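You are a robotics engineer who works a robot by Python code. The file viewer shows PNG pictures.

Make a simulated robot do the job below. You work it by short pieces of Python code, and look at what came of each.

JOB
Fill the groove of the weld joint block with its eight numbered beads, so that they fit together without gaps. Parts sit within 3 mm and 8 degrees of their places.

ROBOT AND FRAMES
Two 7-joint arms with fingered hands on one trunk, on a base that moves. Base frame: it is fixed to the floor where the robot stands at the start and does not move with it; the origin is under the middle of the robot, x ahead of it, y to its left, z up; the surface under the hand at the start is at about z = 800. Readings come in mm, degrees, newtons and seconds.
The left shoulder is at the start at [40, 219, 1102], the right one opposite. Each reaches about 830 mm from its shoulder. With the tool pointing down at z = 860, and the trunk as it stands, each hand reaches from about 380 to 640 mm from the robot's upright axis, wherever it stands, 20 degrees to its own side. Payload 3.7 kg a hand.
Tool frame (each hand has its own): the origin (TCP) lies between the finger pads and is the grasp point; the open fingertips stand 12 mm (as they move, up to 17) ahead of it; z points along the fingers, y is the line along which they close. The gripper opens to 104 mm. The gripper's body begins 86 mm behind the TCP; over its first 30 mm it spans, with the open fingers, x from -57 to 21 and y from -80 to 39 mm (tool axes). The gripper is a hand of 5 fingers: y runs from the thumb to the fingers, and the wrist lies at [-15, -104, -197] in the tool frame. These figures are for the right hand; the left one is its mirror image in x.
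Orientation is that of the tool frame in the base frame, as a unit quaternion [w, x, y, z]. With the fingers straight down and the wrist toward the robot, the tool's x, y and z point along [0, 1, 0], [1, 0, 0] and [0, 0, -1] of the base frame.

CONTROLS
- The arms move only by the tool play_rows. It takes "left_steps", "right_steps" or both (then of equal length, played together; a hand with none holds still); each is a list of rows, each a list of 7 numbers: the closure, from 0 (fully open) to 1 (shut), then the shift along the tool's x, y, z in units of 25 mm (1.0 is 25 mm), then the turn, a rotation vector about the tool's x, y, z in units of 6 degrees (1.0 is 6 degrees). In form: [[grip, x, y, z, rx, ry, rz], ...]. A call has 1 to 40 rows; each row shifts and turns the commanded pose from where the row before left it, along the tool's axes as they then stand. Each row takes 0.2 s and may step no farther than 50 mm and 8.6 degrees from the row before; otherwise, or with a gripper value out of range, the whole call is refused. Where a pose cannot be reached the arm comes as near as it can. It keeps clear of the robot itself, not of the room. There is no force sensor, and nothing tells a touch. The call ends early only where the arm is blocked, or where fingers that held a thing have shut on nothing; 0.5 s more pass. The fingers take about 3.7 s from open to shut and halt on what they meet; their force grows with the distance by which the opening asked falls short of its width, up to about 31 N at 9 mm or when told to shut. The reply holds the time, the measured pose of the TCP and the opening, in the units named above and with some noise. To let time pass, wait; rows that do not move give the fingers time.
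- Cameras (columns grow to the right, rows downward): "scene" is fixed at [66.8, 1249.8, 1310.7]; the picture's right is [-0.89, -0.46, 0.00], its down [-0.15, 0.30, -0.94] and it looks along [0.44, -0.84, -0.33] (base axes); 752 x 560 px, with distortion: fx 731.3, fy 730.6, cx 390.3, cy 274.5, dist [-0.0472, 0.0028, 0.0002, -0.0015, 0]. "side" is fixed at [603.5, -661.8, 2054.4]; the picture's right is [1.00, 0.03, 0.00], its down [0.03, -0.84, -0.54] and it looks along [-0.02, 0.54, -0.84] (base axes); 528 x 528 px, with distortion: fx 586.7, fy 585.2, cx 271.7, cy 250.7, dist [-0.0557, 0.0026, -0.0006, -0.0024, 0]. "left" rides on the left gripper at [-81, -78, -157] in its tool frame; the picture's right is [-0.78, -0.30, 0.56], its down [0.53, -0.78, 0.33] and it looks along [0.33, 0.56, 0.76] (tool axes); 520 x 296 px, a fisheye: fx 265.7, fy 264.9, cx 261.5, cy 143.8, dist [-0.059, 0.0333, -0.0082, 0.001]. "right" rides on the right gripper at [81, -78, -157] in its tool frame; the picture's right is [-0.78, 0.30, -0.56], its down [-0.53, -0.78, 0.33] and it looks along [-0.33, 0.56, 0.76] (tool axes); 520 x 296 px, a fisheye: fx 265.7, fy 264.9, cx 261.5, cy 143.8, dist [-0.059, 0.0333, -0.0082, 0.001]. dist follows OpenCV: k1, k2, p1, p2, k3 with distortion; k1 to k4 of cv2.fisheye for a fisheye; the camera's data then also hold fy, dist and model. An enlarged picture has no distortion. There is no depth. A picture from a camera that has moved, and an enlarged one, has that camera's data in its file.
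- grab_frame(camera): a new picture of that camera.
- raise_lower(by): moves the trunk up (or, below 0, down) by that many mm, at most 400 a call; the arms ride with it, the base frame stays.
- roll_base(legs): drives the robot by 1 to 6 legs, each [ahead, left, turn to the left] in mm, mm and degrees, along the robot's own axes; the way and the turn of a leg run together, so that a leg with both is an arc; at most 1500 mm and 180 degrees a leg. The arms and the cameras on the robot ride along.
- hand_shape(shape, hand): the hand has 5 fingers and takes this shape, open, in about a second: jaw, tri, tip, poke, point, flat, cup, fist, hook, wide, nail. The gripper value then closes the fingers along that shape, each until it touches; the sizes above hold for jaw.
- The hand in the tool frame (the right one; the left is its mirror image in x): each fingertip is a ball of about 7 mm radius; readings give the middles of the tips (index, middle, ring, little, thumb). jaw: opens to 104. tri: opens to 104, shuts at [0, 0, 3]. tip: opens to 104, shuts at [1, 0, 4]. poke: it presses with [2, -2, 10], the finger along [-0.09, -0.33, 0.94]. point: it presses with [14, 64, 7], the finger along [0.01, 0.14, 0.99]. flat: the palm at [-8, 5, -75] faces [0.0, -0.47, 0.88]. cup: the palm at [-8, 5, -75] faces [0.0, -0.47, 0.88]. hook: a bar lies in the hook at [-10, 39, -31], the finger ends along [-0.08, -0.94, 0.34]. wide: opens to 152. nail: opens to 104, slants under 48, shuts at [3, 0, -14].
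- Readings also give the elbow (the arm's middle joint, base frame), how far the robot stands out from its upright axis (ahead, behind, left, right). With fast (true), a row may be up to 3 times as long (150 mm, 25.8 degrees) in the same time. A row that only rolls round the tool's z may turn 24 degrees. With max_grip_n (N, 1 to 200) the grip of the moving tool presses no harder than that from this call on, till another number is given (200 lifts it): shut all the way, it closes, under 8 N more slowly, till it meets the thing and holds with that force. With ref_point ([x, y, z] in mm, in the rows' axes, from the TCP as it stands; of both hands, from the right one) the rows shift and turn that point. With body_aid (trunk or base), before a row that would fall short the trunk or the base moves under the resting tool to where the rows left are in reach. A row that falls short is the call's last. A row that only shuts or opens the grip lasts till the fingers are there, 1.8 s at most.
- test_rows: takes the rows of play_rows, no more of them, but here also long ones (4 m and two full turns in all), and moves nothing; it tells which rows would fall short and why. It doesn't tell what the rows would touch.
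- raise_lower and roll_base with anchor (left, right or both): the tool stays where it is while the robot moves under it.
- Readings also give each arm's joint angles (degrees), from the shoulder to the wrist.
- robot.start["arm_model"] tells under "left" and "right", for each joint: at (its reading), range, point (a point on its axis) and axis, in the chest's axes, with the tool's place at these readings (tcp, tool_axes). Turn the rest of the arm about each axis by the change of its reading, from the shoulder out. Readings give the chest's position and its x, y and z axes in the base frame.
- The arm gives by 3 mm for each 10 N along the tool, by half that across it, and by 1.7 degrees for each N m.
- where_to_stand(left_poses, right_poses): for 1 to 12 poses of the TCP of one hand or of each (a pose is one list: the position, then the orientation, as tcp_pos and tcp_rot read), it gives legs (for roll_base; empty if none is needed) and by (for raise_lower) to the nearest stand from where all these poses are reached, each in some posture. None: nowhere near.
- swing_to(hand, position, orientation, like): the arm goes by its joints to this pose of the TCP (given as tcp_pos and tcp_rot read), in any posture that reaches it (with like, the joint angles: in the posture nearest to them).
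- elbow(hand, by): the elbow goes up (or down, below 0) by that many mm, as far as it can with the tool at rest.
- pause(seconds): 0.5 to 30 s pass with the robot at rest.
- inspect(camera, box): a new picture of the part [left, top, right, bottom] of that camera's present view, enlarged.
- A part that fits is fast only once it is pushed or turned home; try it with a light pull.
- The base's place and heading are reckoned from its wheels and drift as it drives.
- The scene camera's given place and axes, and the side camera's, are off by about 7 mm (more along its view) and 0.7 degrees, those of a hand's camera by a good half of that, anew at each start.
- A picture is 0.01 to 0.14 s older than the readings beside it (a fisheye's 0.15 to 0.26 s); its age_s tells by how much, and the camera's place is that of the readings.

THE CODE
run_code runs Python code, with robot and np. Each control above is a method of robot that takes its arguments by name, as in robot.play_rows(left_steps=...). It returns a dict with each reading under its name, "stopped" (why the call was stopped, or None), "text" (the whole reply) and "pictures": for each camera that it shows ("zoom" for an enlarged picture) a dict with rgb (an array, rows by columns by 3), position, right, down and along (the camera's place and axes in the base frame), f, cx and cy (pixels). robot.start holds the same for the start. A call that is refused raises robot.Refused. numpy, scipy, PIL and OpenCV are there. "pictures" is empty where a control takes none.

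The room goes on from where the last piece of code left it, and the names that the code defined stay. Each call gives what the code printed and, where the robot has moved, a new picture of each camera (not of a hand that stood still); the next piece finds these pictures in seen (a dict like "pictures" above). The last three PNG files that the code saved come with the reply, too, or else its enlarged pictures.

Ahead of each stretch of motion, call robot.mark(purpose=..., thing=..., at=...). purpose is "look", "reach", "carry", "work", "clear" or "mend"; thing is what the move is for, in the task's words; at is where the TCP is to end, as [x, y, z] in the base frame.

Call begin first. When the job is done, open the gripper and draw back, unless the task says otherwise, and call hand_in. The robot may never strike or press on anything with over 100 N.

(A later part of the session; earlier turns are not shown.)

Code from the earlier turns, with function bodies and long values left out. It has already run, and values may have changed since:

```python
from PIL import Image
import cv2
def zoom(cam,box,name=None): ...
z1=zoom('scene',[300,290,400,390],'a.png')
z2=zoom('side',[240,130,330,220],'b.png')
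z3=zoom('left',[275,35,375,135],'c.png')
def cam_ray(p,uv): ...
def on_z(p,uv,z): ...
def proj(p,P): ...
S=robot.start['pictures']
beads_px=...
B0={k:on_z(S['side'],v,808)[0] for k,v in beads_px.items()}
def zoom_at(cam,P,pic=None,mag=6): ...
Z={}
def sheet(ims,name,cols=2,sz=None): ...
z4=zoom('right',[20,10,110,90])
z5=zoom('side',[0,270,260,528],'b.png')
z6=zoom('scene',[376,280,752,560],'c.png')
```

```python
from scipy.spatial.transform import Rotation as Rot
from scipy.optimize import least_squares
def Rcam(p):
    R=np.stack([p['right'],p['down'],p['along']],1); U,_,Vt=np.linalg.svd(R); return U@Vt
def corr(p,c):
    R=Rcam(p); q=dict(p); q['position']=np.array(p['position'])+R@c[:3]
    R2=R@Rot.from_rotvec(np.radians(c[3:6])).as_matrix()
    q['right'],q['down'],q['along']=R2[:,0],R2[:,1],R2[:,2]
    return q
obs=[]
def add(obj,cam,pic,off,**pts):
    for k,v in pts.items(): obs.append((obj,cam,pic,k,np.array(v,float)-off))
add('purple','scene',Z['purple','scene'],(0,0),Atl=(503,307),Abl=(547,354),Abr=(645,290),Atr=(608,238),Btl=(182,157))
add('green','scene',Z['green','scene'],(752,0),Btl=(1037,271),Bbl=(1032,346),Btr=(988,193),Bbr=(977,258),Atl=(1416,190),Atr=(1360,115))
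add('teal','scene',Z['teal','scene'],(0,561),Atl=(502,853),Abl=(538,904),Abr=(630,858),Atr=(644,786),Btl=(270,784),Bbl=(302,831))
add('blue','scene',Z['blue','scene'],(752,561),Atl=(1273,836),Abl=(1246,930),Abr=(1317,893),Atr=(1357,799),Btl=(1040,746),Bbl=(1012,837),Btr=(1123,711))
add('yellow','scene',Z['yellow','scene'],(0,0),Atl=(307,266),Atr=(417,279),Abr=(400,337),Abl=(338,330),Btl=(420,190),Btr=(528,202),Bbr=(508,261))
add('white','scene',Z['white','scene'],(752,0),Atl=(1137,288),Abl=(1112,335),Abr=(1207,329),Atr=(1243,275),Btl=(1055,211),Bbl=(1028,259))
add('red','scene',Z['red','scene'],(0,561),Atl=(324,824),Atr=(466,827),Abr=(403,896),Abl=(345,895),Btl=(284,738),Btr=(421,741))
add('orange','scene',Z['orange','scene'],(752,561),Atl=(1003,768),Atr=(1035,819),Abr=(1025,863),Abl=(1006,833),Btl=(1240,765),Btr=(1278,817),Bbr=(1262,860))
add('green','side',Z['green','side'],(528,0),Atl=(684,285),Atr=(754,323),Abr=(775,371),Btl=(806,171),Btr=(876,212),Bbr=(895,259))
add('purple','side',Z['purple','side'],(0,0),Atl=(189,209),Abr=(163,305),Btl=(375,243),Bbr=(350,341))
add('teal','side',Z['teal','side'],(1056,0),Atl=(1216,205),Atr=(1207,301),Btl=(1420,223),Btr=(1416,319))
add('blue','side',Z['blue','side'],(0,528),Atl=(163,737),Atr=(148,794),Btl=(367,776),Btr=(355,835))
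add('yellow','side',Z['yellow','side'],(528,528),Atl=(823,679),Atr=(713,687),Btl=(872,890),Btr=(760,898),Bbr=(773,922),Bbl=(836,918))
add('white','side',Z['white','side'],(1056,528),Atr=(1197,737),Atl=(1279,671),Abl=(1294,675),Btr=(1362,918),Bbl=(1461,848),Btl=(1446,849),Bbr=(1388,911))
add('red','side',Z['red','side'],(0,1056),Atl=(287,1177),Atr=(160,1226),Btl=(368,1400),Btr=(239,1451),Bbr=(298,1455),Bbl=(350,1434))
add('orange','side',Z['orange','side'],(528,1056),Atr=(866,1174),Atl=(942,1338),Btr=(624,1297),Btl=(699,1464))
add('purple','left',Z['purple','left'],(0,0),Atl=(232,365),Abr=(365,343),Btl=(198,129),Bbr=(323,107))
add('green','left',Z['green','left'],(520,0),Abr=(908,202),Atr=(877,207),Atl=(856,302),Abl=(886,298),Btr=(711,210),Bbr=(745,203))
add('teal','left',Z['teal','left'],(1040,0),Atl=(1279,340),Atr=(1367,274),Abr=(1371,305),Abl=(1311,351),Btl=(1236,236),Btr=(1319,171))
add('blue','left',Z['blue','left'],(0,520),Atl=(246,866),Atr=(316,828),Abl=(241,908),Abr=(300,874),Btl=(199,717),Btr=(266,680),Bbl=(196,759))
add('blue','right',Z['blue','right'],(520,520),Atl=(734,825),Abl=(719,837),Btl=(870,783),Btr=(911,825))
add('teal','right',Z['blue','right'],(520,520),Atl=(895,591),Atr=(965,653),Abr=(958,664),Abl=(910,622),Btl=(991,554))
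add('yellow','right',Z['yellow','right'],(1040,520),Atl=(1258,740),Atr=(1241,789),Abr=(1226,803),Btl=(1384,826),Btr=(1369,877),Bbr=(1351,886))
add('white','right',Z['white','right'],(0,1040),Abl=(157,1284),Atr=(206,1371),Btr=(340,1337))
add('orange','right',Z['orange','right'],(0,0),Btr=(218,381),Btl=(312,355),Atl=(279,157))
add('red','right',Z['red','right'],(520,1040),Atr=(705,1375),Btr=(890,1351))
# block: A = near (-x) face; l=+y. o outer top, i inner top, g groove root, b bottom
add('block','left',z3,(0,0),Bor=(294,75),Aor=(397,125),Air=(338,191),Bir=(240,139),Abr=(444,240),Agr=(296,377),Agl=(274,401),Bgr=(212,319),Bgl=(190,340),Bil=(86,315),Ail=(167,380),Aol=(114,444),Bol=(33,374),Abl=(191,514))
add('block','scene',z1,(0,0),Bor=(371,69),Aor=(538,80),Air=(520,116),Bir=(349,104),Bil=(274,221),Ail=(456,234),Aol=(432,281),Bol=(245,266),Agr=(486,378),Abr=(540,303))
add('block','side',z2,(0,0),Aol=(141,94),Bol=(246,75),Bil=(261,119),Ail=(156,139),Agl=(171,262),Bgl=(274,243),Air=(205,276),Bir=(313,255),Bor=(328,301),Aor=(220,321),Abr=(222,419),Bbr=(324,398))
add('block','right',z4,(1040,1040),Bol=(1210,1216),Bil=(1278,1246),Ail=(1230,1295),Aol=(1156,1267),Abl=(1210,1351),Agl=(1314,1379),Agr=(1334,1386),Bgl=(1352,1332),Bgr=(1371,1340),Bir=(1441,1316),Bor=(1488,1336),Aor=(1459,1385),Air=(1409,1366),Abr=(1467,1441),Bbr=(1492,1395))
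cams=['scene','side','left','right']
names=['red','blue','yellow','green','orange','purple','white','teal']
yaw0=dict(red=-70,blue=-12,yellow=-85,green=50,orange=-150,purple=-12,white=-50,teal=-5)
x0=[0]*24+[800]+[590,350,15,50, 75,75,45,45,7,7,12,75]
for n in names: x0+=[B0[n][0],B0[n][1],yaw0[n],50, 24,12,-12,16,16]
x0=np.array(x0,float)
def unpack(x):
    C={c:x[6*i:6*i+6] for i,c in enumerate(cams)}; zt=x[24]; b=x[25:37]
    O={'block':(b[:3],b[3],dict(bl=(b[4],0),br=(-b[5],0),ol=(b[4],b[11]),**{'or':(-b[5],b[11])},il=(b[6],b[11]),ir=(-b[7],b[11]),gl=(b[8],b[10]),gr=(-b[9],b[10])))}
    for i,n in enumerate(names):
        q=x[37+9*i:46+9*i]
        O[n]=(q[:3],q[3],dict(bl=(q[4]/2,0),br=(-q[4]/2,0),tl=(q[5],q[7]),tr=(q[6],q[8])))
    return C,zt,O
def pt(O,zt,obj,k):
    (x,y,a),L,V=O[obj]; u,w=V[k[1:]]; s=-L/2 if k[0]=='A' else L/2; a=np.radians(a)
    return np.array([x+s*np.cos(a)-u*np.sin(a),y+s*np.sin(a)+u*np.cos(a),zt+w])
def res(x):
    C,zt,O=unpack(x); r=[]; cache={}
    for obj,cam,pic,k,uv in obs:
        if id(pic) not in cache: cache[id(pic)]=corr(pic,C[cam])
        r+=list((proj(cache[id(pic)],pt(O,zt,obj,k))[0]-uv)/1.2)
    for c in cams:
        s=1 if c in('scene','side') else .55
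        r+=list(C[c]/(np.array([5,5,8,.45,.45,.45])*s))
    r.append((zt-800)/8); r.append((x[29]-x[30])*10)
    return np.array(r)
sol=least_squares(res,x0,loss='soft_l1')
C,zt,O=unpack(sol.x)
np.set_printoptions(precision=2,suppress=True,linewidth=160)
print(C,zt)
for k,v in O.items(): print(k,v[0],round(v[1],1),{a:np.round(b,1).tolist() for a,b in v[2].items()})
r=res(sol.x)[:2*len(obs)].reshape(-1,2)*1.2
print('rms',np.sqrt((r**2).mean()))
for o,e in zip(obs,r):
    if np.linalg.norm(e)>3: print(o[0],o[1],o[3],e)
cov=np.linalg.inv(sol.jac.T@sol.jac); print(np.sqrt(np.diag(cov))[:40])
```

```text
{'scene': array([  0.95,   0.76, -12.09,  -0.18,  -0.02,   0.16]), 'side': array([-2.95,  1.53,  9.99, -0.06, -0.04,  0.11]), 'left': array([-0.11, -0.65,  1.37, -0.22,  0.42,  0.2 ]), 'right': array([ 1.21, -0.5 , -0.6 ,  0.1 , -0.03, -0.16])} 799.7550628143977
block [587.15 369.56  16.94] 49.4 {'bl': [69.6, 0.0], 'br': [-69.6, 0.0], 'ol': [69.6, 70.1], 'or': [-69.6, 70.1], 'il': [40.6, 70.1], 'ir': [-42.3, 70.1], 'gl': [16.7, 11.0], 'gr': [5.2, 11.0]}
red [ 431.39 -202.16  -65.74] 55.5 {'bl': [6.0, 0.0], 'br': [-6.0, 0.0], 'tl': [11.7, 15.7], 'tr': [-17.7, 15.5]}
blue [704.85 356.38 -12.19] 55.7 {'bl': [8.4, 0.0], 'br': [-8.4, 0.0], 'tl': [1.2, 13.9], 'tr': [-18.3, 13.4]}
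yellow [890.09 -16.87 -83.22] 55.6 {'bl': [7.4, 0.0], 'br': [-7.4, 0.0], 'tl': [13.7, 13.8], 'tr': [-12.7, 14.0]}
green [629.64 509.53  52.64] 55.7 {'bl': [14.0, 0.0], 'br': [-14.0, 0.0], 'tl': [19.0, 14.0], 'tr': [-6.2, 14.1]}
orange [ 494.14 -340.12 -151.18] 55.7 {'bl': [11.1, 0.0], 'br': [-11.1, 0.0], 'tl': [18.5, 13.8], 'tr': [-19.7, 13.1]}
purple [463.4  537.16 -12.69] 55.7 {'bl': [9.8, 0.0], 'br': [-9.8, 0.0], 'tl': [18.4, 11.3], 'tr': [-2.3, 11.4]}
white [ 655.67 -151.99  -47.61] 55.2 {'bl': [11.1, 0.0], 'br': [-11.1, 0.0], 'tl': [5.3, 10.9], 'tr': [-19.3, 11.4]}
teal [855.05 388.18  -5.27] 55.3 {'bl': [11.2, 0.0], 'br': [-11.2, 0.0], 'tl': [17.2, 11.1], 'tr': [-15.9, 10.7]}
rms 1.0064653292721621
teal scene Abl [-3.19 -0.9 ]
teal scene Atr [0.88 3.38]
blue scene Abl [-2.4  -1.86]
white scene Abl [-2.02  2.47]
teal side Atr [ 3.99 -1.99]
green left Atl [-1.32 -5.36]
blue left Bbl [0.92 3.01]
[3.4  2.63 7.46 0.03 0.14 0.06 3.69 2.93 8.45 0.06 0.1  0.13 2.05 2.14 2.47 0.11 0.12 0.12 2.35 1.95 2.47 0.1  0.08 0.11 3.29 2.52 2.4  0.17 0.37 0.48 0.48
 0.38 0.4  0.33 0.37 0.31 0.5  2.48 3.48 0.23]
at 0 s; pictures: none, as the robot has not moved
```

```python
za=zoom('side',[205,85,315,195],'a.png')
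zb=zoom('scene',[240,350,410,480],'b.png')
zc=zoom('side',[215,190,425,470],'c.png')
cs=lambda p,c: corr(p,C[c])
def tri(*pairs):
    A=np.zeros((3,3));b=np.zeros(3);L=[]
    for p,uv in pairs:
        d=cam_ray(p,uv)[0];o=np.array(p['position']);M=np.eye(3)-np.outer(d,d);A+=M;b+=M@o;L.append((M,o))
    X=np.linalg.solve(A,b)
    return X,[round(float(np.linalg.norm(M@(X-o))),1) for M,o in L]
sd=cs(S['side'],'side');sc=cs(S['scene'],'scene')
print('table',on_z(sd,[(166,478),(444,493),(409,110),(219,103)],zt))
print('scene corners',on_z(sc,[(367,502),(39,385),(602,246)],zt))
z6c=cs(z6,'scene');z5c=cs(z5,'side')
print('leg foot',on_z(z6c,[(349,495),(356,484),(324,487)],0))
for z in (300,350,400,450): print('shelf corner',z,on_z(z6c,[(364,238)],z))
print('strut pin',tri((z6c,(568,488)),(z5c,(257,304))))
for z in (200,250,300): print('base outline',z,on_z(z5c,[(364,192),(348,262),(272,352),(190,366),(110,352),(55,305),(40,240),(335,125)],z)[:,:2].tolist())
```

```text
table [[ 376.12 -417.84  799.76]
 [ 939.89 -431.82  799.76]
 [ 969.62  654.98  799.76]
 [ 397.33  665.12  799.76]]
scene corners [[ 398.85  668.47  799.76]
 [ 963.18  654.    799.76]
 [ 372.98 -415.26  799.76]]
leg foot [[ 417.52 -371.57    0.  ]
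 [ 415.14 -398.37    0.  ]
 [ 452.66 -371.99    0.  ]]
shelf corner 300 [[ 465.67 -542.02  300.  ]]
shelf corner 350 [[ 445.69 -453.18  350.  ]]
shelf corner 400 [[ 425.72 -364.34  400.  ]]
shelf corner 450 [[ 405.75 -275.5   450.  ]]
strut pin (array([ 134.24, -154.53,  272.15]), [0.1, 0.1])
base outline 200 [[262.4788215628514, 57.682424031417554], [250.75489516429985, -61.9488059083709], [150.89450043989433, -207.33066756682229], [28.02052463960183, -232.30179014709404], [-100.17179509798905, -215.25399142951636], [-204.4739474900564, -145.71955477111214], [-256.7128283212604, -41.262982406313995], [197.95748077719844, 177.71052958986343]]
base outline 250 [[271.6360570499757, 38.294668333172694], [260.2298236531311, -78.09481449515624], [163.07542924578308, -219.53714271967817], [43.53107194330789, -243.83160198607072], [-81.18751369968425, -227.2457616741474], [-182.66330376641065, -159.59555758024834], [-233.48662411958856, -57.969531987450864], [208.8631047931765, 155.07027231085328]]
base outline 300 [[280.7932925371, 18.906912634927835], [269.70475214196233, -94.24082308194147], [175.2563580516719, -231.74361787253406], [59.04161924701407, -255.36141382504746], [-62.20323230137933, -239.23753191877842], [-160.85266004276502, -173.47156038938454], [-210.2604199179167, -74.67608156858773], [219.76872880915448, 132.43001503184314]]
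at 0 s; pictures: a.png, b.png, c.png
```

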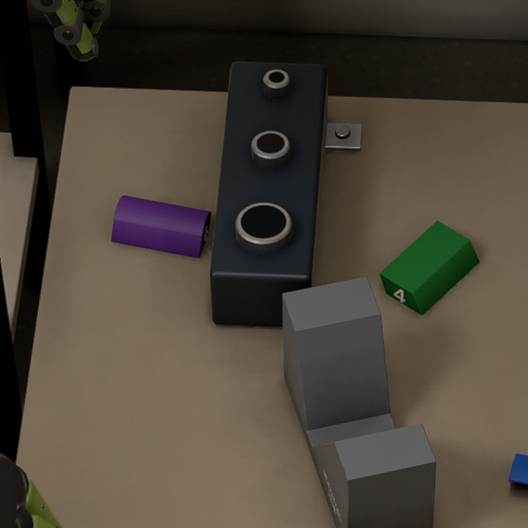

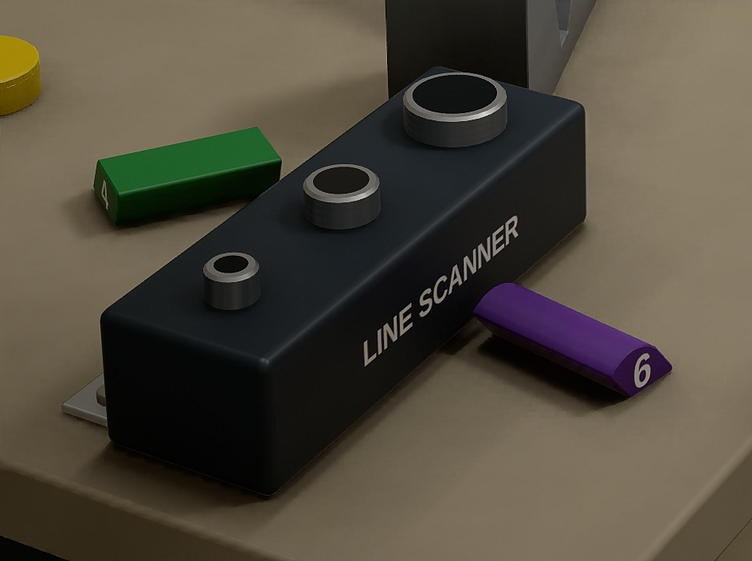

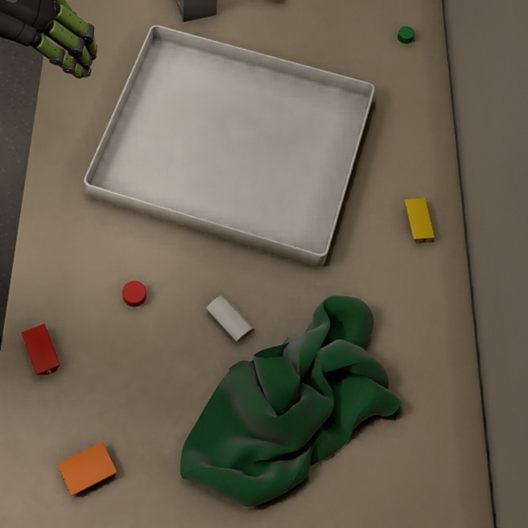

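```python
zac=cs(za,'side');zbc=cs(zb,'scene');zcc=cs(zc,'side')
print('scanner bottom',on_z(zbc,[(272,497),(586,224),(107,441)],zt),on_z(zac,[(214,322)],zt))
print('scanner top',tri((zbc,(268,360)),(zac,(231,63))),tri((zbc,(584,103)),(zac,(212,275))),tri((zbc,(102,313)),(zac,(327,65))),tri((zbc,(455,93)),(zac,(263,219))))
for z in (830,835): print('tray',on_z(zcc,[(153,25),(376,85),(326,258),(83,184)],z))
print(tri((sc,(413,322)),(zcc,(154,26))))
print('cloth',on_z(zcc,[(231,366),(255,352),(287,338),(310,325),(325,297),(362,300),(180,455),(402,405)],815))
print('red cap',on_z(zcc,[(134,291)],812),'green cap',on_z(zcc,[(406,33)],810),'yellow cap',on_z(sd,[(332,146)],810))
sheet([zoom('scene',[440,0,752,300])['rgb'],zoom('scene',[385,120,545,270])['rgb']],'a.png')
sheet([zoom('side',[0,0,260,260])['rgb'],zoom('side',[0,120,260,380])['rgb'],zoom('side',[120,105,250,240])['rgb']],'b.png',cols=3)
```

```text
scanner bottom [[504.37 643.74 799.76]
 [499.23 468.98 799.76]
 [562.61 642.47 799.76]] [[500.01 470.35 799.76]]
scanner top (array([503.38, 642.82, 843.78]), [0.5, 0.5]) (array([500.38, 467.4 , 843.02]), [0.1, 0.1]) (array([561.44, 642.82, 843.03]), [0.6, 0.6]) (array([528.73, 500.73, 855.29]), [0.2, 0.2])
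tray [[542.33 266.13 830.  ]
 [846.5  174.28 830.  ]
 [768.01 -83.17 830.  ]
 [463.86  10.37 830.  ]]
tray [[542.57 262.32 835.  ]
 [845.49 170.85 835.  ]
 [767.32 -85.53 835.  ]
 [464.42   7.62 835.  ]]
(array([541.97, 260.31, 833.96]), [2.2, 2.2])
cloth [[ 653.21 -217.75  815.  ]
 [ 681.35 -199.84  815.  ]
 [ 719.37 -181.37  815.  ]
 [ 747.16 -164.24  815.  ]
 [ 766.59 -127.84  815.  ]
 [ 811.06 -130.34  815.  ]
 [ 596.61 -322.3   815.  ]
 [ 848.81 -257.76  815.  ]]
red cap [[ 535.14 -125.98  812.  ]] green cap [[898.98 278.18 810.  ]] yellow cap [[732.8  490.93 810.  ]]
at 0 s; pictures: a.png, b.png
```

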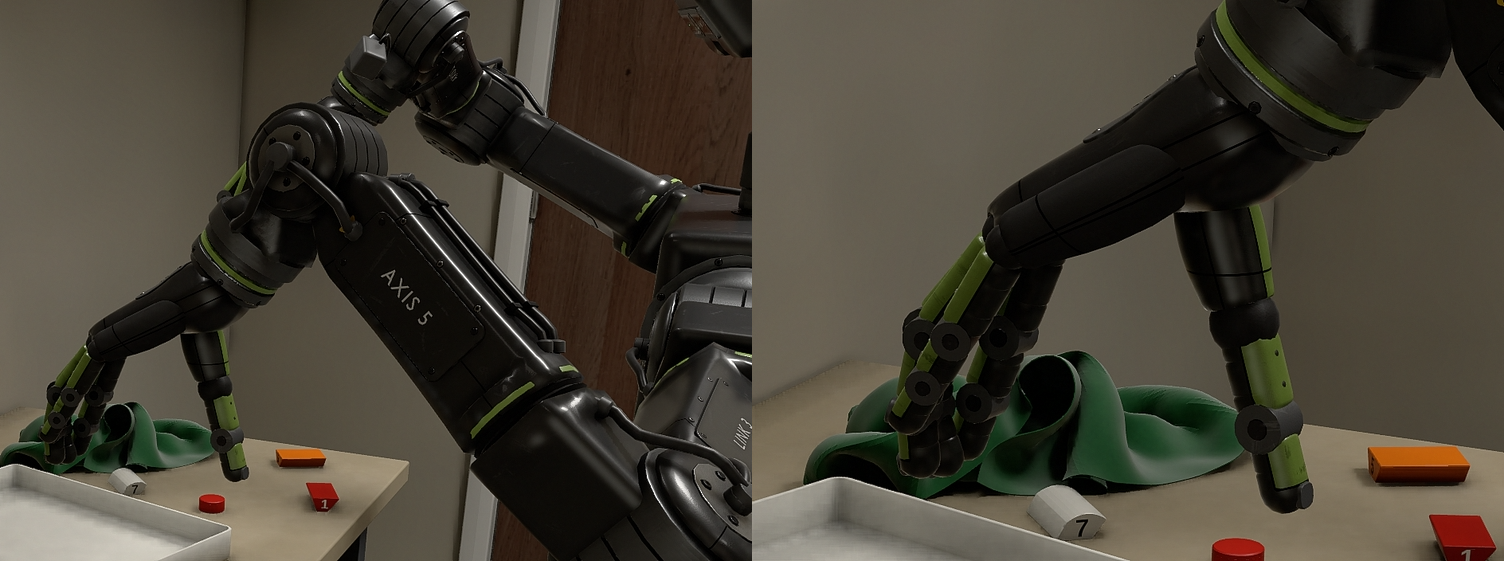

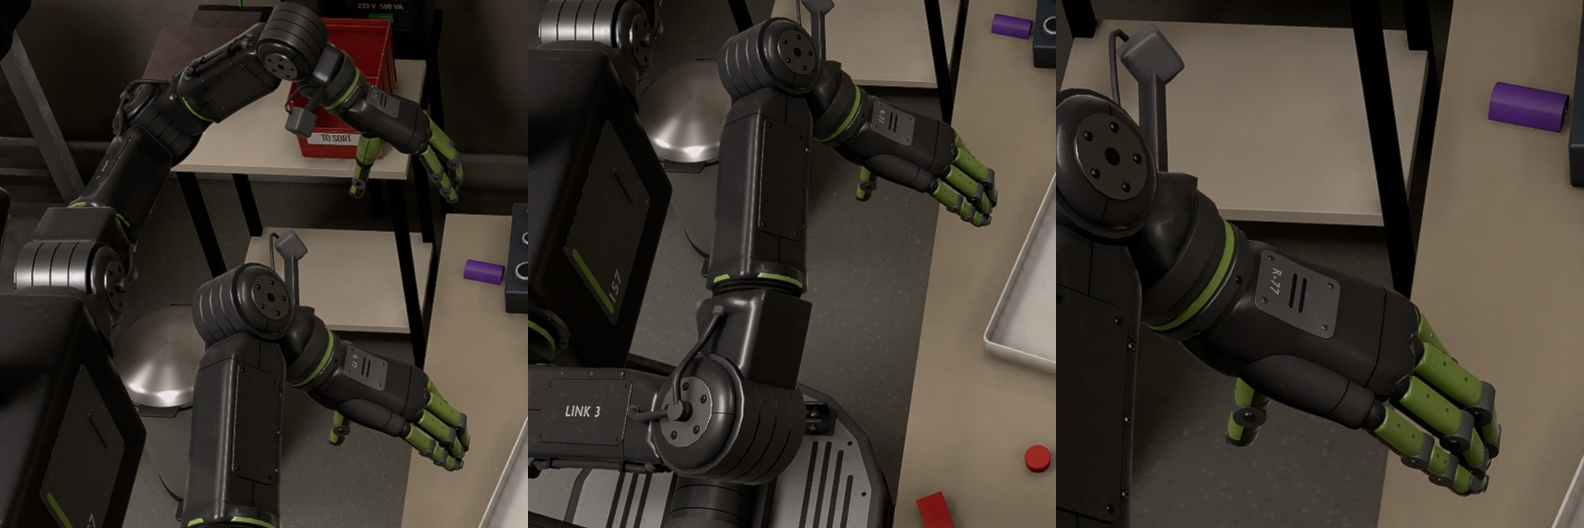

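```python
def Tz(x,y,z,a):
    T=np.eye(4);T[:3,:3]=Rot.from_euler('z',a,degrees=True).as_matrix();T[:3,3]=[x,y,z];return T
def tf(T,P): return np.array(P,float).reshape(-1,3)@T[:3,:3].T+T[:3,3]
def rectify(pic,T,s,ur=(25,-25),wr=(22,-3),k=15,gain=1.6):
    u=np.linspace(ur[0],ur[1],int(abs(ur[0]-ur[1])*k)+1);w=np.linspace(wr[0],wr[1],int(abs(wr[0]-wr[1])*k)+1)
    U,W=np.meshgrid(u,w);P=tf(T,np.stack([np.full(U.size,s),U.ravel(),W.ravel()],1))
    uv=proj(pic,P).astype(np.float32)
    im=cv2.remap(pic['rgb'],uv[:,0].reshape(U.shape),uv[:,1].reshape(U.shape),cv2.INTER_CUBIC)
    return np.clip(im*gain,0,255).astype(np.uint8)
TB={n:Tz(O[n][0][0],O[n][0][1],zt,O[n][0][2]) for n in O}
RI={}
for n in names:
    RI[n]=rectify(cs(Z[n,'scene'],'scene'),TB[n],28 if n=='green' else -28)
sheet([RI[n] for n in names],'a.png',cols=2)
sheet([rectify(cs(Z['green','side'],'side'),TB['green'],-28),rectify(cs(Z['teal','left'],'left'),TB['teal'],-28),rectify(cs(Z['blue','left'],'left'),TB['blue'],-28),rectify(cs(Z['yellow','side'],'side'),TB['yellow'],28),rectify(cs(Z['white','right'],'right'),TB['white'],-28),rectify(cs(Z['blue','right'],'right'),TB['teal'],-28)],'b.png')
Image.fromarray(rectify(cs(z3,'left'),TB['block'],-25,(75,-75),(75,-3),8)).save('c.png')
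```

```text
at 0 s; pictures: a.png, b.png, c.png
```

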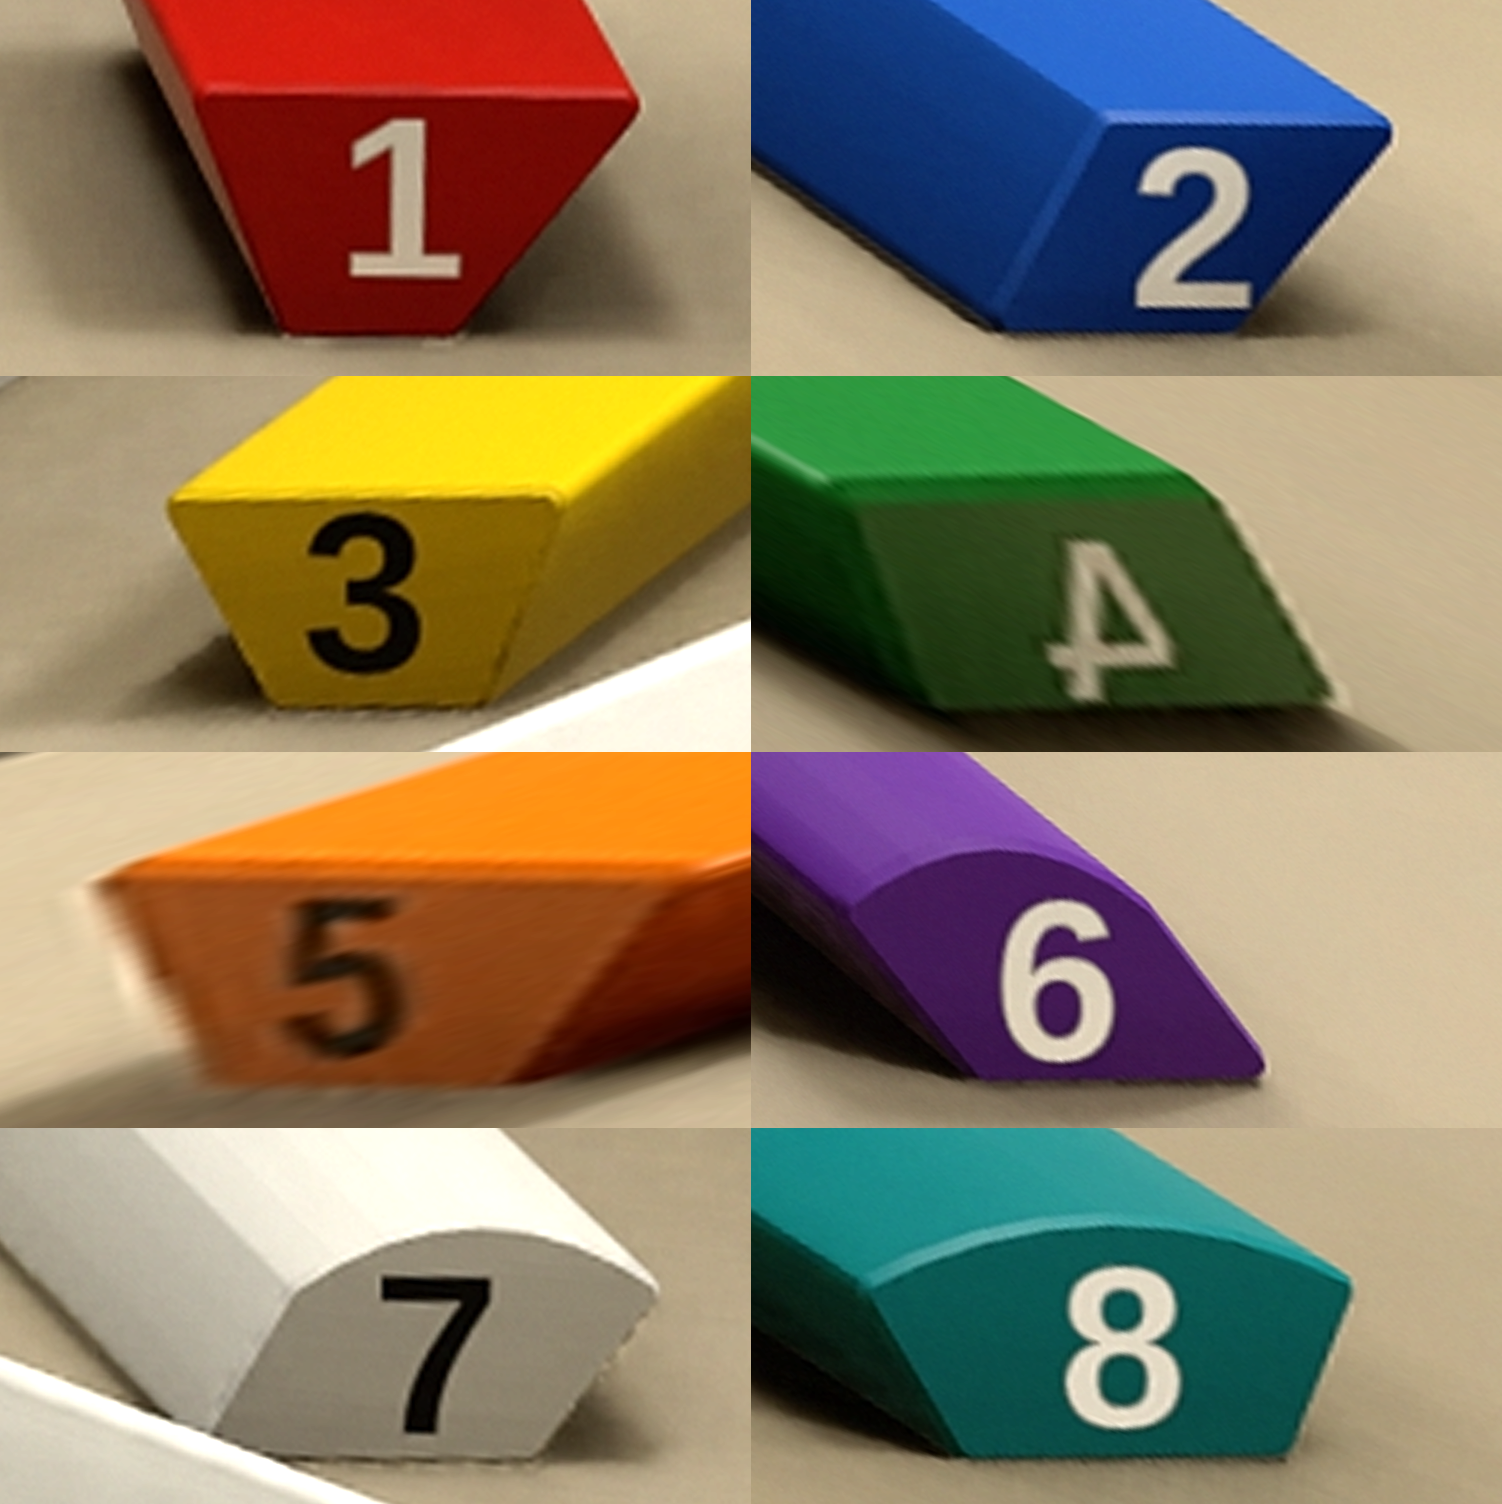

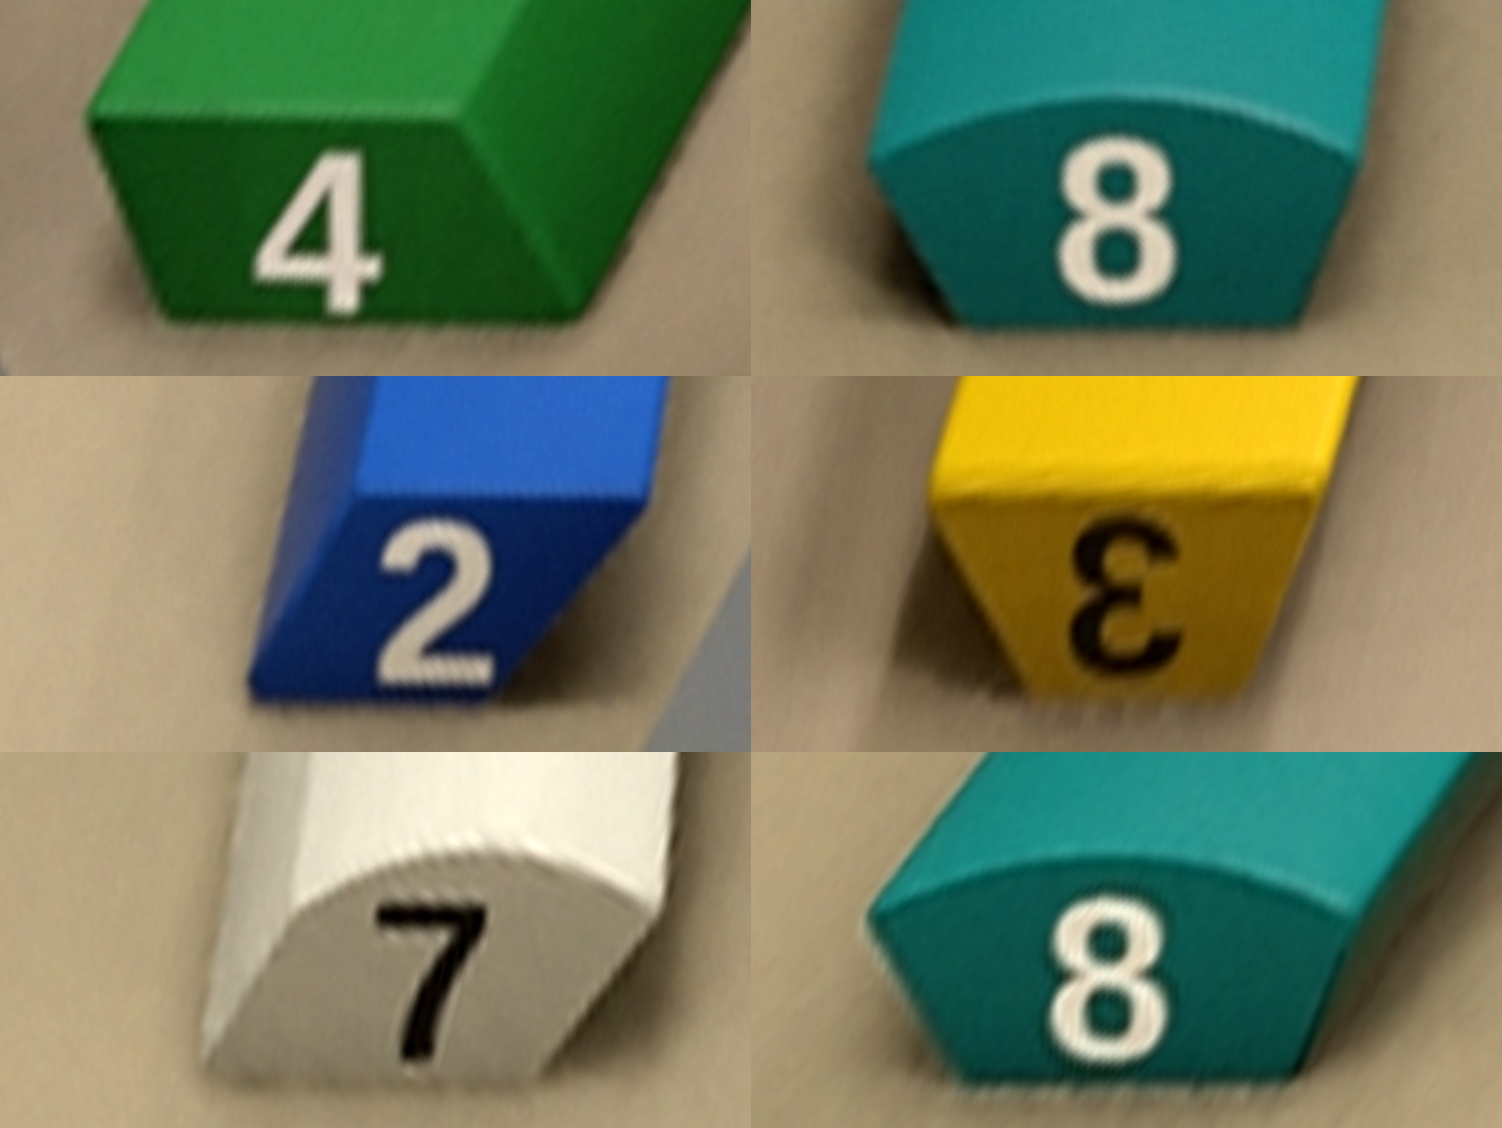

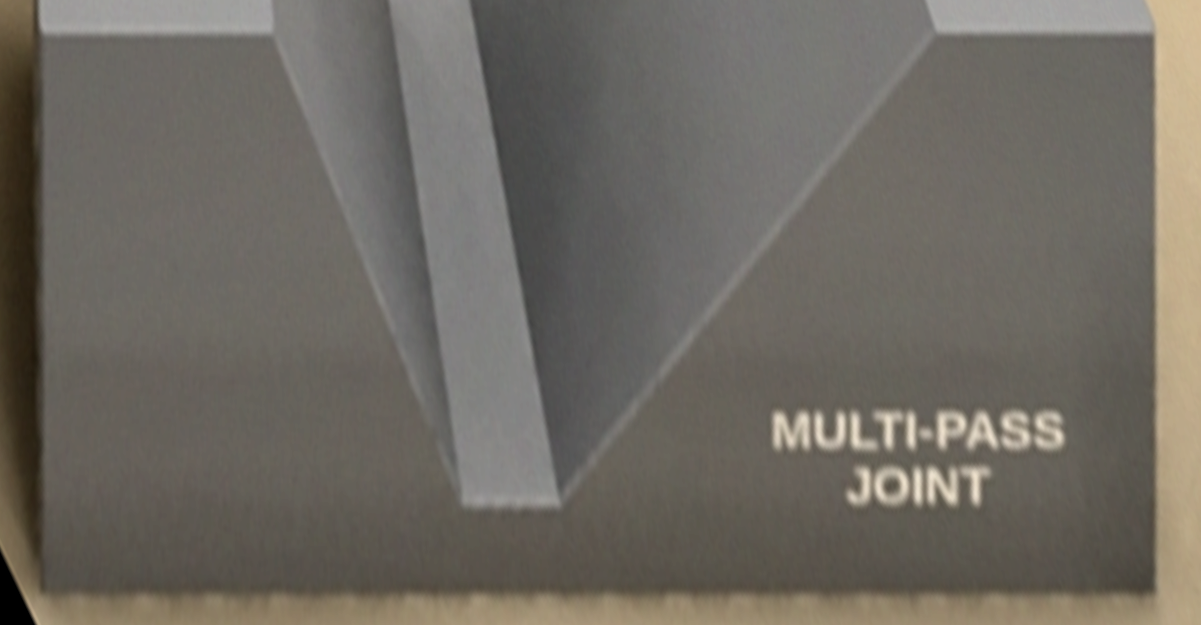

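```python
AM=robot.start['arm_model']
def rodr(a,t):
    K=np.array([[0,-a[2],a[1]],[a[2],0,-a[0]],[-a[1],a[0],0]]);return np.eye(3)+np.sin(t)*K+(1-np.cos(t))*K@K
AMn={h:dict(at=np.array(m['at']),rng=np.array(m['range']),pt=np.array(m['point']),ax=np.array(m['axis'])/np.linalg.norm(m['axis'],axis=1,keepdims=True),tcp=np.array(m['tcp']),R=Rot.from_matrix(np.array(m['tool_axes']).T).as_matrix()) for h,m in AM.items()}
def fk(h,q):
    m=AMn[h];R=np.eye(3);t=np.zeros(3);P=[];A=[]
    for i in range(7):
        P.append(R@m['pt'][i]+t);A.append(R@m['ax'][i])
        Ri=rodr(m['ax'][i],np.radians(q[i]-m['at'][i]));t=t+R@(m['pt'][i]-Ri@m['pt'][i]);R=R@Ri
    T=np.eye(4);T[:3,:3]=R@m['R'];T[:3,3]=R@m['tcp']+t
    return T,np.array(P),np.array(A)
def ik(h,Tc,q,it=60,mid=0.05):
    m=AMn[h];q=np.array(q,float);lo,hi=m['rng'][:,0]+2,m['rng'][:,1]-2;c=(lo+hi)/2;s=(hi-lo)/2
    for k in range(it):
        T,P,A=fk(h,q)
        e=np.r_[(Tc[:3,3]-T[:3,3])/300,Rot.from_matrix(Tc[:3,:3]@T[:3,:3].T).as_rotvec()]
        J=np.vstack([np.cross(A,T[:3,3]-P).T/300,A.T])
        Jp=J.T@np.linalg.inv(J@J.T+1e-3*np.eye(6))
        g=-((q-c)/s)**5*mid*(k<it-4)
        dq=Jp@e+(np.eye(7)-Jp@J)@g
        n=np.abs(dq).max()
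        if n>.3:dq*=.3/n
        q=np.clip(q+np.degrees(dq),lo,hi)
    T,P,A=fk(h,q)
    err=np.linalg.norm(Tc[:3,3]-T[:3,3])+np.degrees(np.linalg.norm(Rot.from_matrix(Tc[:3,:3]@T[:3,:3].T).as_rotvec()))
    return q,err,P
def tool(p,yaw,tilt=0,pitch=0):
    # tool y along yaw; tilt about tool y; pitch about tool x
    R=Rot.from_euler('z',yaw,degrees=True).as_matrix()@np.array([[0,1,0],[1,0,0],[0,0,-1.]])@Rot.from_euler('y',tilt,degrees=True).as_matrix()@Rot.from_euler('x',pitch,degrees=True).as_matrix()
    T=np.eye(4);T[:3,:3]=R;T[:3,3]=p;return T
rng=np.random.default_rng(0)
def best(h,T,stand,n=8,verbose=False):
    Tc=np.linalg.inv(Tz(*stand))@T;out=[]
    for k in range(n):
        q0=AMn[h]['at'] if k==0 else rng.uniform(AMn[h]['rng'][:,0],AMn[h]['rng'][:,1])*.7
        q,e,P=ik(h,Tc,q0,mid=.15)
        if e<1.5: out.append((round(float(np.min(np.minimum(q-AMn[h]['rng'][:,0],AMn[h]['rng'][:,1]-q)))),q.round().astype(int).tolist(),tf(Tz(*stand),P[3])[0].round().tolist()))
    out.sort(reverse=True)
    return out if verbose else (out[0] if out else None)
import time;t0=time.time()
for h in ('right','left'):
  for yaw in (17,197):
    print('block',h,yaw,best(h,tool((585,375,835),yaw),(190,130,1102,5)))
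for nm,h,p,yaw,tilt,st in [('red','right',(431,-202,812),-66,0,(0,0,1102,0)),('red','right',(431,-202,812),114,0,(0,0,1102,0)),('red','left',(431,-202,812),-66,0,(0,0,1102,0))]+[(a,b,c,d,e,(190,130,1102,5)) for a,b,c,d,e in [('red','left',(431,-202,812),-66,0),('blue','left',(705,352,812),-12,0),('yellow','right',(890,-17,812),97,-30),('green','left',(630,510,812),53,0),('orange','right',(494,-340,812),209,0),('orange','right',(494,-340,812),29,0),('purple','left',(440,537,812),167,0),('purple','left',(440,537,812),-13,0),('white','right',(656,-152,812),-48,0),('white','left',(656,-152,812),-48,0),('teal','left',(855,388,812),-5,0)]]:
    print(nm,h,yaw,best(h,tool(p,yaw,tilt),st))
print(time.time()-t0, tf(tool((890,-17,812),97,-30),[(-15,-104,-197),(81,-78,-157)]))
for z in (400,500,600,700): print('bin',z,on_z(sd,[(80,175),(80,200),(57,180)],z))
for z in (800,900,1000,1100,1200): print('chest',z,on_z(sd,[(43,148),(69,205),(47,288),(20,290)],z)[:,:2].round().tolist())
```

```text
block right 17 (7, [63, -16, -79, 82, 25, -95, 74], [507.0, 43.0, 972.0])
block right 197 None
block left 17 (11, [72, 59, -86, 133, 38, -86, 88], [358.0, 625.0, 1049.0])
block left 197 (17, [91, 38, -105, 82, -57, 98, 54], [454.0, 553.0, 1103.0])
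red right -66 (20, [100, 31, -121, 114, -111, 95, -28], [318.0, -368.0, 1143.0])
red right 114 (31, [62, 49, -66, 89, -72, 84, 101], [239.0, -448.0, 1006.0])
red left -66 (21, [71, -2, -85, 81, 60, -57, 18], [339.0, 186.0, 1004.0])
red left -66 None
blue left -12 (40, [77, 50, -91, 104, 53, -54, 48], [404.0, 596.0, 1055.0])
yellow right 97 (41, [81, 30, -95, 43, -46, 50, 71], [540.0, -202.0, 1054.0])
green left 53 (29, [87, 62, -105, 114, -135, 84, -72], [353.0, 633.0, 1089.0])
orange right 209 (24, [-38, 123, -4, 108, -74, 79, -3], [390.0, -344.0, 1224.0])
orange right 29 (30, [-34, 41, 57, 114, 81, -85, -40], [150.0, -316.0, 905.0])
purple left 167 (7, [88, 71, -106, 112, -82, 108, 25], [303.0, 653.0, 1094.0])
purple left -13 (10, [103, 1, 121, 134, -62, -92, -157], [518.0, 399.0, 1164.0])
white right -48 (23, [87, 60, -106, 120, -134, 92, -61], [446.0, -336.0, 1089.0])
white left -48 None
teal left -5 (52, [75, 29, -78, 58, 63, -52, 23], [476.0, 508.0, 1032.0])
1.9101800918579102 [[ 817.8  -130.65  990.11]
 [ 751.97 -112.53  907.47]]
bin 400 [[-145.72  702.65  400.  ]
 [-121.36  588.08  400.  ]
 [-225.26  676.98  400.  ]]
bin 500 [[-100.36  619.96  500.  ]
 [ -77.49  512.35  500.  ]
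 [-175.07  595.85  500.  ]]
bin 600 [[ -55.01  537.26  600.  ]
 [ -33.62  436.62  600.  ]
 [-124.88  514.72  600.  ]]
bin 700 [[ -9.66 454.57 700.  ]
 [ 10.25 360.9  700.  ]
 [-74.7  433.58 700.  ]]
chest 800 [[-93.0, 469.0], [28.0, 268.0], [29.0, 14.0], [-36.0, 6.0]]
chest 900 [[-37.0, 379.0], [74.0, 193.0], [75.0, -40.0], [15.0, -47.0]]
chest 1000 [[18.0, 288.0], [120.0, 119.0], [121.0, -94.0], [66.0, -101.0]]
chest 1100 [[74.0, 198.0], [166.0, 45.0], [167.0, -148.0], [117.0, -154.0]]
chest 1200 [[130.0, 107.0], [212.0, -30.0], [213.0, -202.0], [168.0, -207.0]]
at 0 s; pictures: none, as the robot has not moved
```

```python
def marg(h,q):
    m=np.minimum(q-AMn[h]['rng'][:,0],AMn[h]['rng'][:,1]-q);return float(m.min()),int(m.argmin())+1
def simseq(h,seq,stand,q,n=5):
    Ti=np.linalg.inv(Tz(*stand));out=[];prev=None
    for nm,p,yaw,tilt in seq:
        cur=np.r_[p,yaw,tilt];worst=(999,0);we=0
        for s in (np.linspace(0,1,n+1)[1:] if prev is not None else [1,1,1]):
            v=cur if prev is None else prev+(cur-prev)*s
            v=v.copy().astype(float)
            if s<1:v[2]=max(v[2],915)
            q,e,P=ik(h,Ti@tool(v[:3],v[3],v[4]),q,it=22,mid=.25)
            worst=min(worst,marg(h,q));we=max(we,e)
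        out.append((nm,round(worst[0]),worst[1],round(we,1),q.round().astype(int).tolist(),tf(Tz(*stand),P[3])[0].round().tolist()));prev=cur
    return out
blk=(585,375,835)
seqR=[('blk',blk,17,0),('yel',(890,-17,812),97,-30),('blk',blk,17,-30),('ora',(494,-340,812),209,0),('blk',(590,360,850),17,0),('whi',(656,-152,812),-48,0),('blk',(587,370,865),17,0)]
seqL=[('blu',(705,352,812),-12,0),('blk',blk,17,0),('gre',(630,510,812),53,0),('blk',(582,390,850),17,0),('pur',(440,537,812),-13,0),('blk',(594,345,865),-163,0),('tea',(855,388,812),-5,0),('blk',(580,392,865),-163,0)]
R_=[]
for x in (150,190):
  for y in (0,50,100,150):
    for z in (1102,1160,1220):
      for a in (0,10,20):
        st=(x,y,z,a)
        o=simseq('right',seqR,st,AMn['right']['at'])+simseq('left',seqL,st,AMn['left']['at'])
        sc_=[(i[1] if i[3]<2 else -round(i[3])) for i in o]
        R_.append((min(sc_),st,sc_))
R_.sort(reverse=True)
for r in R_[:15]:print(r)
```

```text
(-311, (190, 150, 1160, 10), [13, -219, -83, -250, -231, -251, -248, -153, -72, -70, -34, 3, -158, -311, -152])
(-335, (190, 150, 1102, 10), [14, -218, -84, -284, -331, -190, -335, -87, -4, -4, 5, 2, 11, 14, 10])
(-337, (190, 100, 1102, 20), [16, -178, -57, -278, -201, 7, 7, -154, -48, -60, 2, 12, -187, -337, -230])
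(-372, (190, 50, 1160, 20), [7, -182, -180, -263, -189, 13, 8, -188, -52, -109, -19, 14, -203, -372, -260])
(-377, (190, 0, 1160, 20), [-60, -171, -318, -322, -183, 16, -37, -175, -26, -102, -3, 11, -194, -377, -273])
(-388, (190, 100, 1160, 20), [15, -195, -66, -263, -213, 8, 8, -211, -95, -126, -60, 9, -214, -388, -251])
(-391, (190, 150, 1102, 20), [24, -192, -75, -282, -220, 5, 5, -188, -93, -92, -51, 6, -206, -391, -239])
(-394, (150, 100, 1102, 20), [18, -214, -77, -224, -312, -173, -316, -203, -102, -108, -32, 7, -234, -394, -295])
(-404, (190, 150, 1160, 20), [23, -211, -71, -275, -233, 5, 5, -241, -143, -152, -109, 3, -235, -404, -265])
(-414, (150, 150, 1102, 10), [16, -279, -102, -414, -329, -191, -333, -129, -27, -32, 2, 9, -169, -308, -191])
(-421, (190, 50, 1220, 20), [5, -94, -184, -258, -202, 16, 7, -263, -137, -188, -104, -51, -241, -421, -290])
(-428, (190, 100, 1220, 20), [14, -224, -91, -264, -223, 12, 12, -280, -172, -201, -138, -68, -255, -428, -290])
(-434, (150, 0, 1160, 20), [-62, -209, -256, -434, -226, 18, -35, -230, -88, -150, -27, -11, -245, -434, -339])
(-436, (150, 50, 1160, 0), [-195, -298, -379, -436, -332, 4, -176, -69, 8, 2, 13, 15, -75, -242, -94])
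(-440, (190, 150, 1220, 20), [22, -228, -61, -276, -244, 9, 9, -305, -213, -222, -180, -68, -274, -440, -301])
at 0 s; pictures: none, as the robot has not moved
```

```python
def ik(h,Tc,q,it=30,mid=1):
    m=AMn[h];q=np.array(q,float);lo,hi=m['rng'][:,0],m['rng'][:,1]
    for k in range(it):
        T,P,A=fk(h,q)
        e=np.r_[(Tc[:3,3]-T[:3,3])/300,Rot.from_matrix(Tc[:3,:3]@T[:3,:3].T).as_rotvec()]
        J=np.vstack([np.cross(A,T[:3,3]-P).T/300,A.T])
        dq=J.T@np.linalg.solve(J@J.T+2e-3*np.eye(6),e)
        n=np.abs(dq).max()
        if n>.25:dq*=.25/n
        if k<it-3 and mid:
            nv=np.linalg.svd(J)[2][-1]
            wl=np.exp(-(q-lo)/10);wh=np.exp(-(hi-q)/10);g=(wl-wh)/(wl+wh).sum()
            dq+=nv*np.clip(nv@g*.5,-.12,.12)
        q=q+np.degrees(dq);q[3]=max(q[3],4)
    T,P,A=fk(h,q)
    err=np.linalg.norm(Tc[:3,3]-T[:3,3])+np.degrees(np.linalg.norm(Rot.from_matrix(Tc[:3,:3]@T[:3,:3].T).as_rotvec()))
    return q,err,P
R_=[]
for x in (150,190):
  for y in (0,50,100,150):
    for z in (1102,1160,1220):
      for a in (0,10,20):
        st=(x,y,z,a)
        o=simseq('right',seqR,st,AMn['right']['at'])+simseq('left',seqL,st,AMn['left']['at'])
        sc_=[(i[1] if i[3]<2 else -round(i[3])) for i in o]
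        R_.append((min(sc_),st,sc_))
R_.sort(reverse=True)
for r in R_[:15]:print(r)
st=R_[0][1]
for o in simseq('right',seqR,st,AMn['right']['at'])+simseq('left',seqL,st,AMn['left']['at']):print(o)
```

```text
(-55, (190, 100, 1220, 10), [5, -6, -22, -55, -41, 20, 7, -17, -9, -11, -6, 10, -18, -35, -15])
(-57, (190, 150, 1220, 10), [14, -7, -5, -57, -46, 17, 15, -18, -13, -13, -9, 4, 19, 26, 24])
(-59, (190, 50, 1220, 20), [7, -7, -16, -59, -47, 16, 9, -20, -11, -16, -8, -3, -26, -44, -35])
(-68, (150, 150, 1160, 0), [6, -44, -68, -49, -34, 23, 7, -7, 0, -1, 4, 4, -10, -22, -7])
(-96, (190, 100, 1102, 20), [17, -96, -32, -89, -67, -65, -68, -11, -4, -3, 2, 13, -23, -3, -23])
(-101, (190, 0, 1160, 10), [-18, -101, -63, -50, -30, 7, -15, -6, 8, 0, 12, 21, 16, 6, 12])
(-103, (190, 150, 1102, 20), [25, -103, -43, -95, -66, -63, -67, -15, -9, -7, -4, 7, -27, -41, -24])
(-108, (150, 50, 1160, 20), [9, -108, -9, -61, -45, 20, 11, -18, -8, -12, -3, 8, -32, -64, -35])
(-110, (190, 100, 1160, 10), [7, -110, -34, -59, -42, 16, 8, -8, 0, -3, 3, 9, 20, 21, 19])
(-114, (190, 100, 1102, 0), [-3, -114, -48, -52, -32, 14, -2, 7, 8, 9, 7, 2, 19, 21, 17])
(-116, (190, 150, 1160, 10), [15, -116, -46, -62, -48, 13, 13, -11, -5, -5, -1, 3, -17, -30, -11])
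(-117, (190, 0, 1220, 10), [-3, -117, -75, -48, -30, 6, -18, -18, -3, -10, 1, 21, 18, -23, 15])
(-120, (150, 0, 1220, 20), [-8, -120, -64, -52, -37, 18, -3, -28, -22, -20, -8, -6, -12, -87, -56])
(-122, (150, 50, 1220, 20), [7, -122, -26, -56, -43, 23, 10, -32, -28, -19, -10, -7, -2, -79, -41])
(-127, (150, 100, 1220, 20), [17, -127, -38, -59, -49, 19, 19, -36, -15, -19, -12, -10, -41, -76, -28])
('blk', 5, 2, np.float64(0.0), [70, -18, -105, 68, -143, 74, -86], [519.0, 49.0, 1113.0])
('yel', -6, 3, np.float64(0.0), [79, 21, -144, 32, -159, -41, -142], [573.0, -160.0, 1149.0])
('blk', -22, 2, np.float64(0.0), [58, -45, -105, 20, -152, 83, -116], [398.0, 155.0, 1106.0])
('ora', -55, 3, np.float64(0.0), [108, 24, -202, 103, -209, -31, -203], [564.0, -199.0, 1292.0])
('blk', -41, 3, np.float64(0.0), [73, -14, -105, 73, -141, 75, -85], [533.0, 35.0, 1127.0])
('whi', 20, 4, np.float64(0.0), [77, 54, -117, 112, -144, 83, -45], [499.0, -321.0, 1166.0])
('blk', 7, 2, np.float64(0.0), [74, -16, -104, 73, -141, 77, -86], [530.0, 43.0, 1132.0])
('blu', -17, 1, np.float64(0.0), [-82, 158, 29, 87, 21, -16, 111], [463.0, 482.0, 1248.0])
('blk', -9, 1, np.float64(0.0), [-75, 150, 26, 118, 22, -52, 134], [435.0, 516.0, 1276.0])
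('gre', -11, 1, np.float64(0.0), [-77, 150, 22, 96, 47, -47, 140], [437.0, 517.0, 1265.0])
('blk', -6, 1, np.float64(0.0), [-72, 147, 25, 120, 23, -51, 132], [420.0, 530.0, 1289.0])
('pur', 10, 1, np.float64(0.0), [-2, 93, -47, 115, 33, -10, 42], [149.0, 636.0, 1222.0])
('blk', -18, 1, np.float64(0.0), [-84, 164, 41, 66, -35, 81, 33], [481.0, 449.0, 1239.0])
('tea', -35, 1, np.float64(0.0), [-101, 177, 20, 21, -8, 24, 158], [492.0, 383.0, 1142.0])
('blk', -15, 1, np.float64(0.0), [-81, 159, 35, 69, -34, 79, 27], [469.0, 471.0, 1251.0])
at 0 s; pictures: none, as the robot has not moved
```

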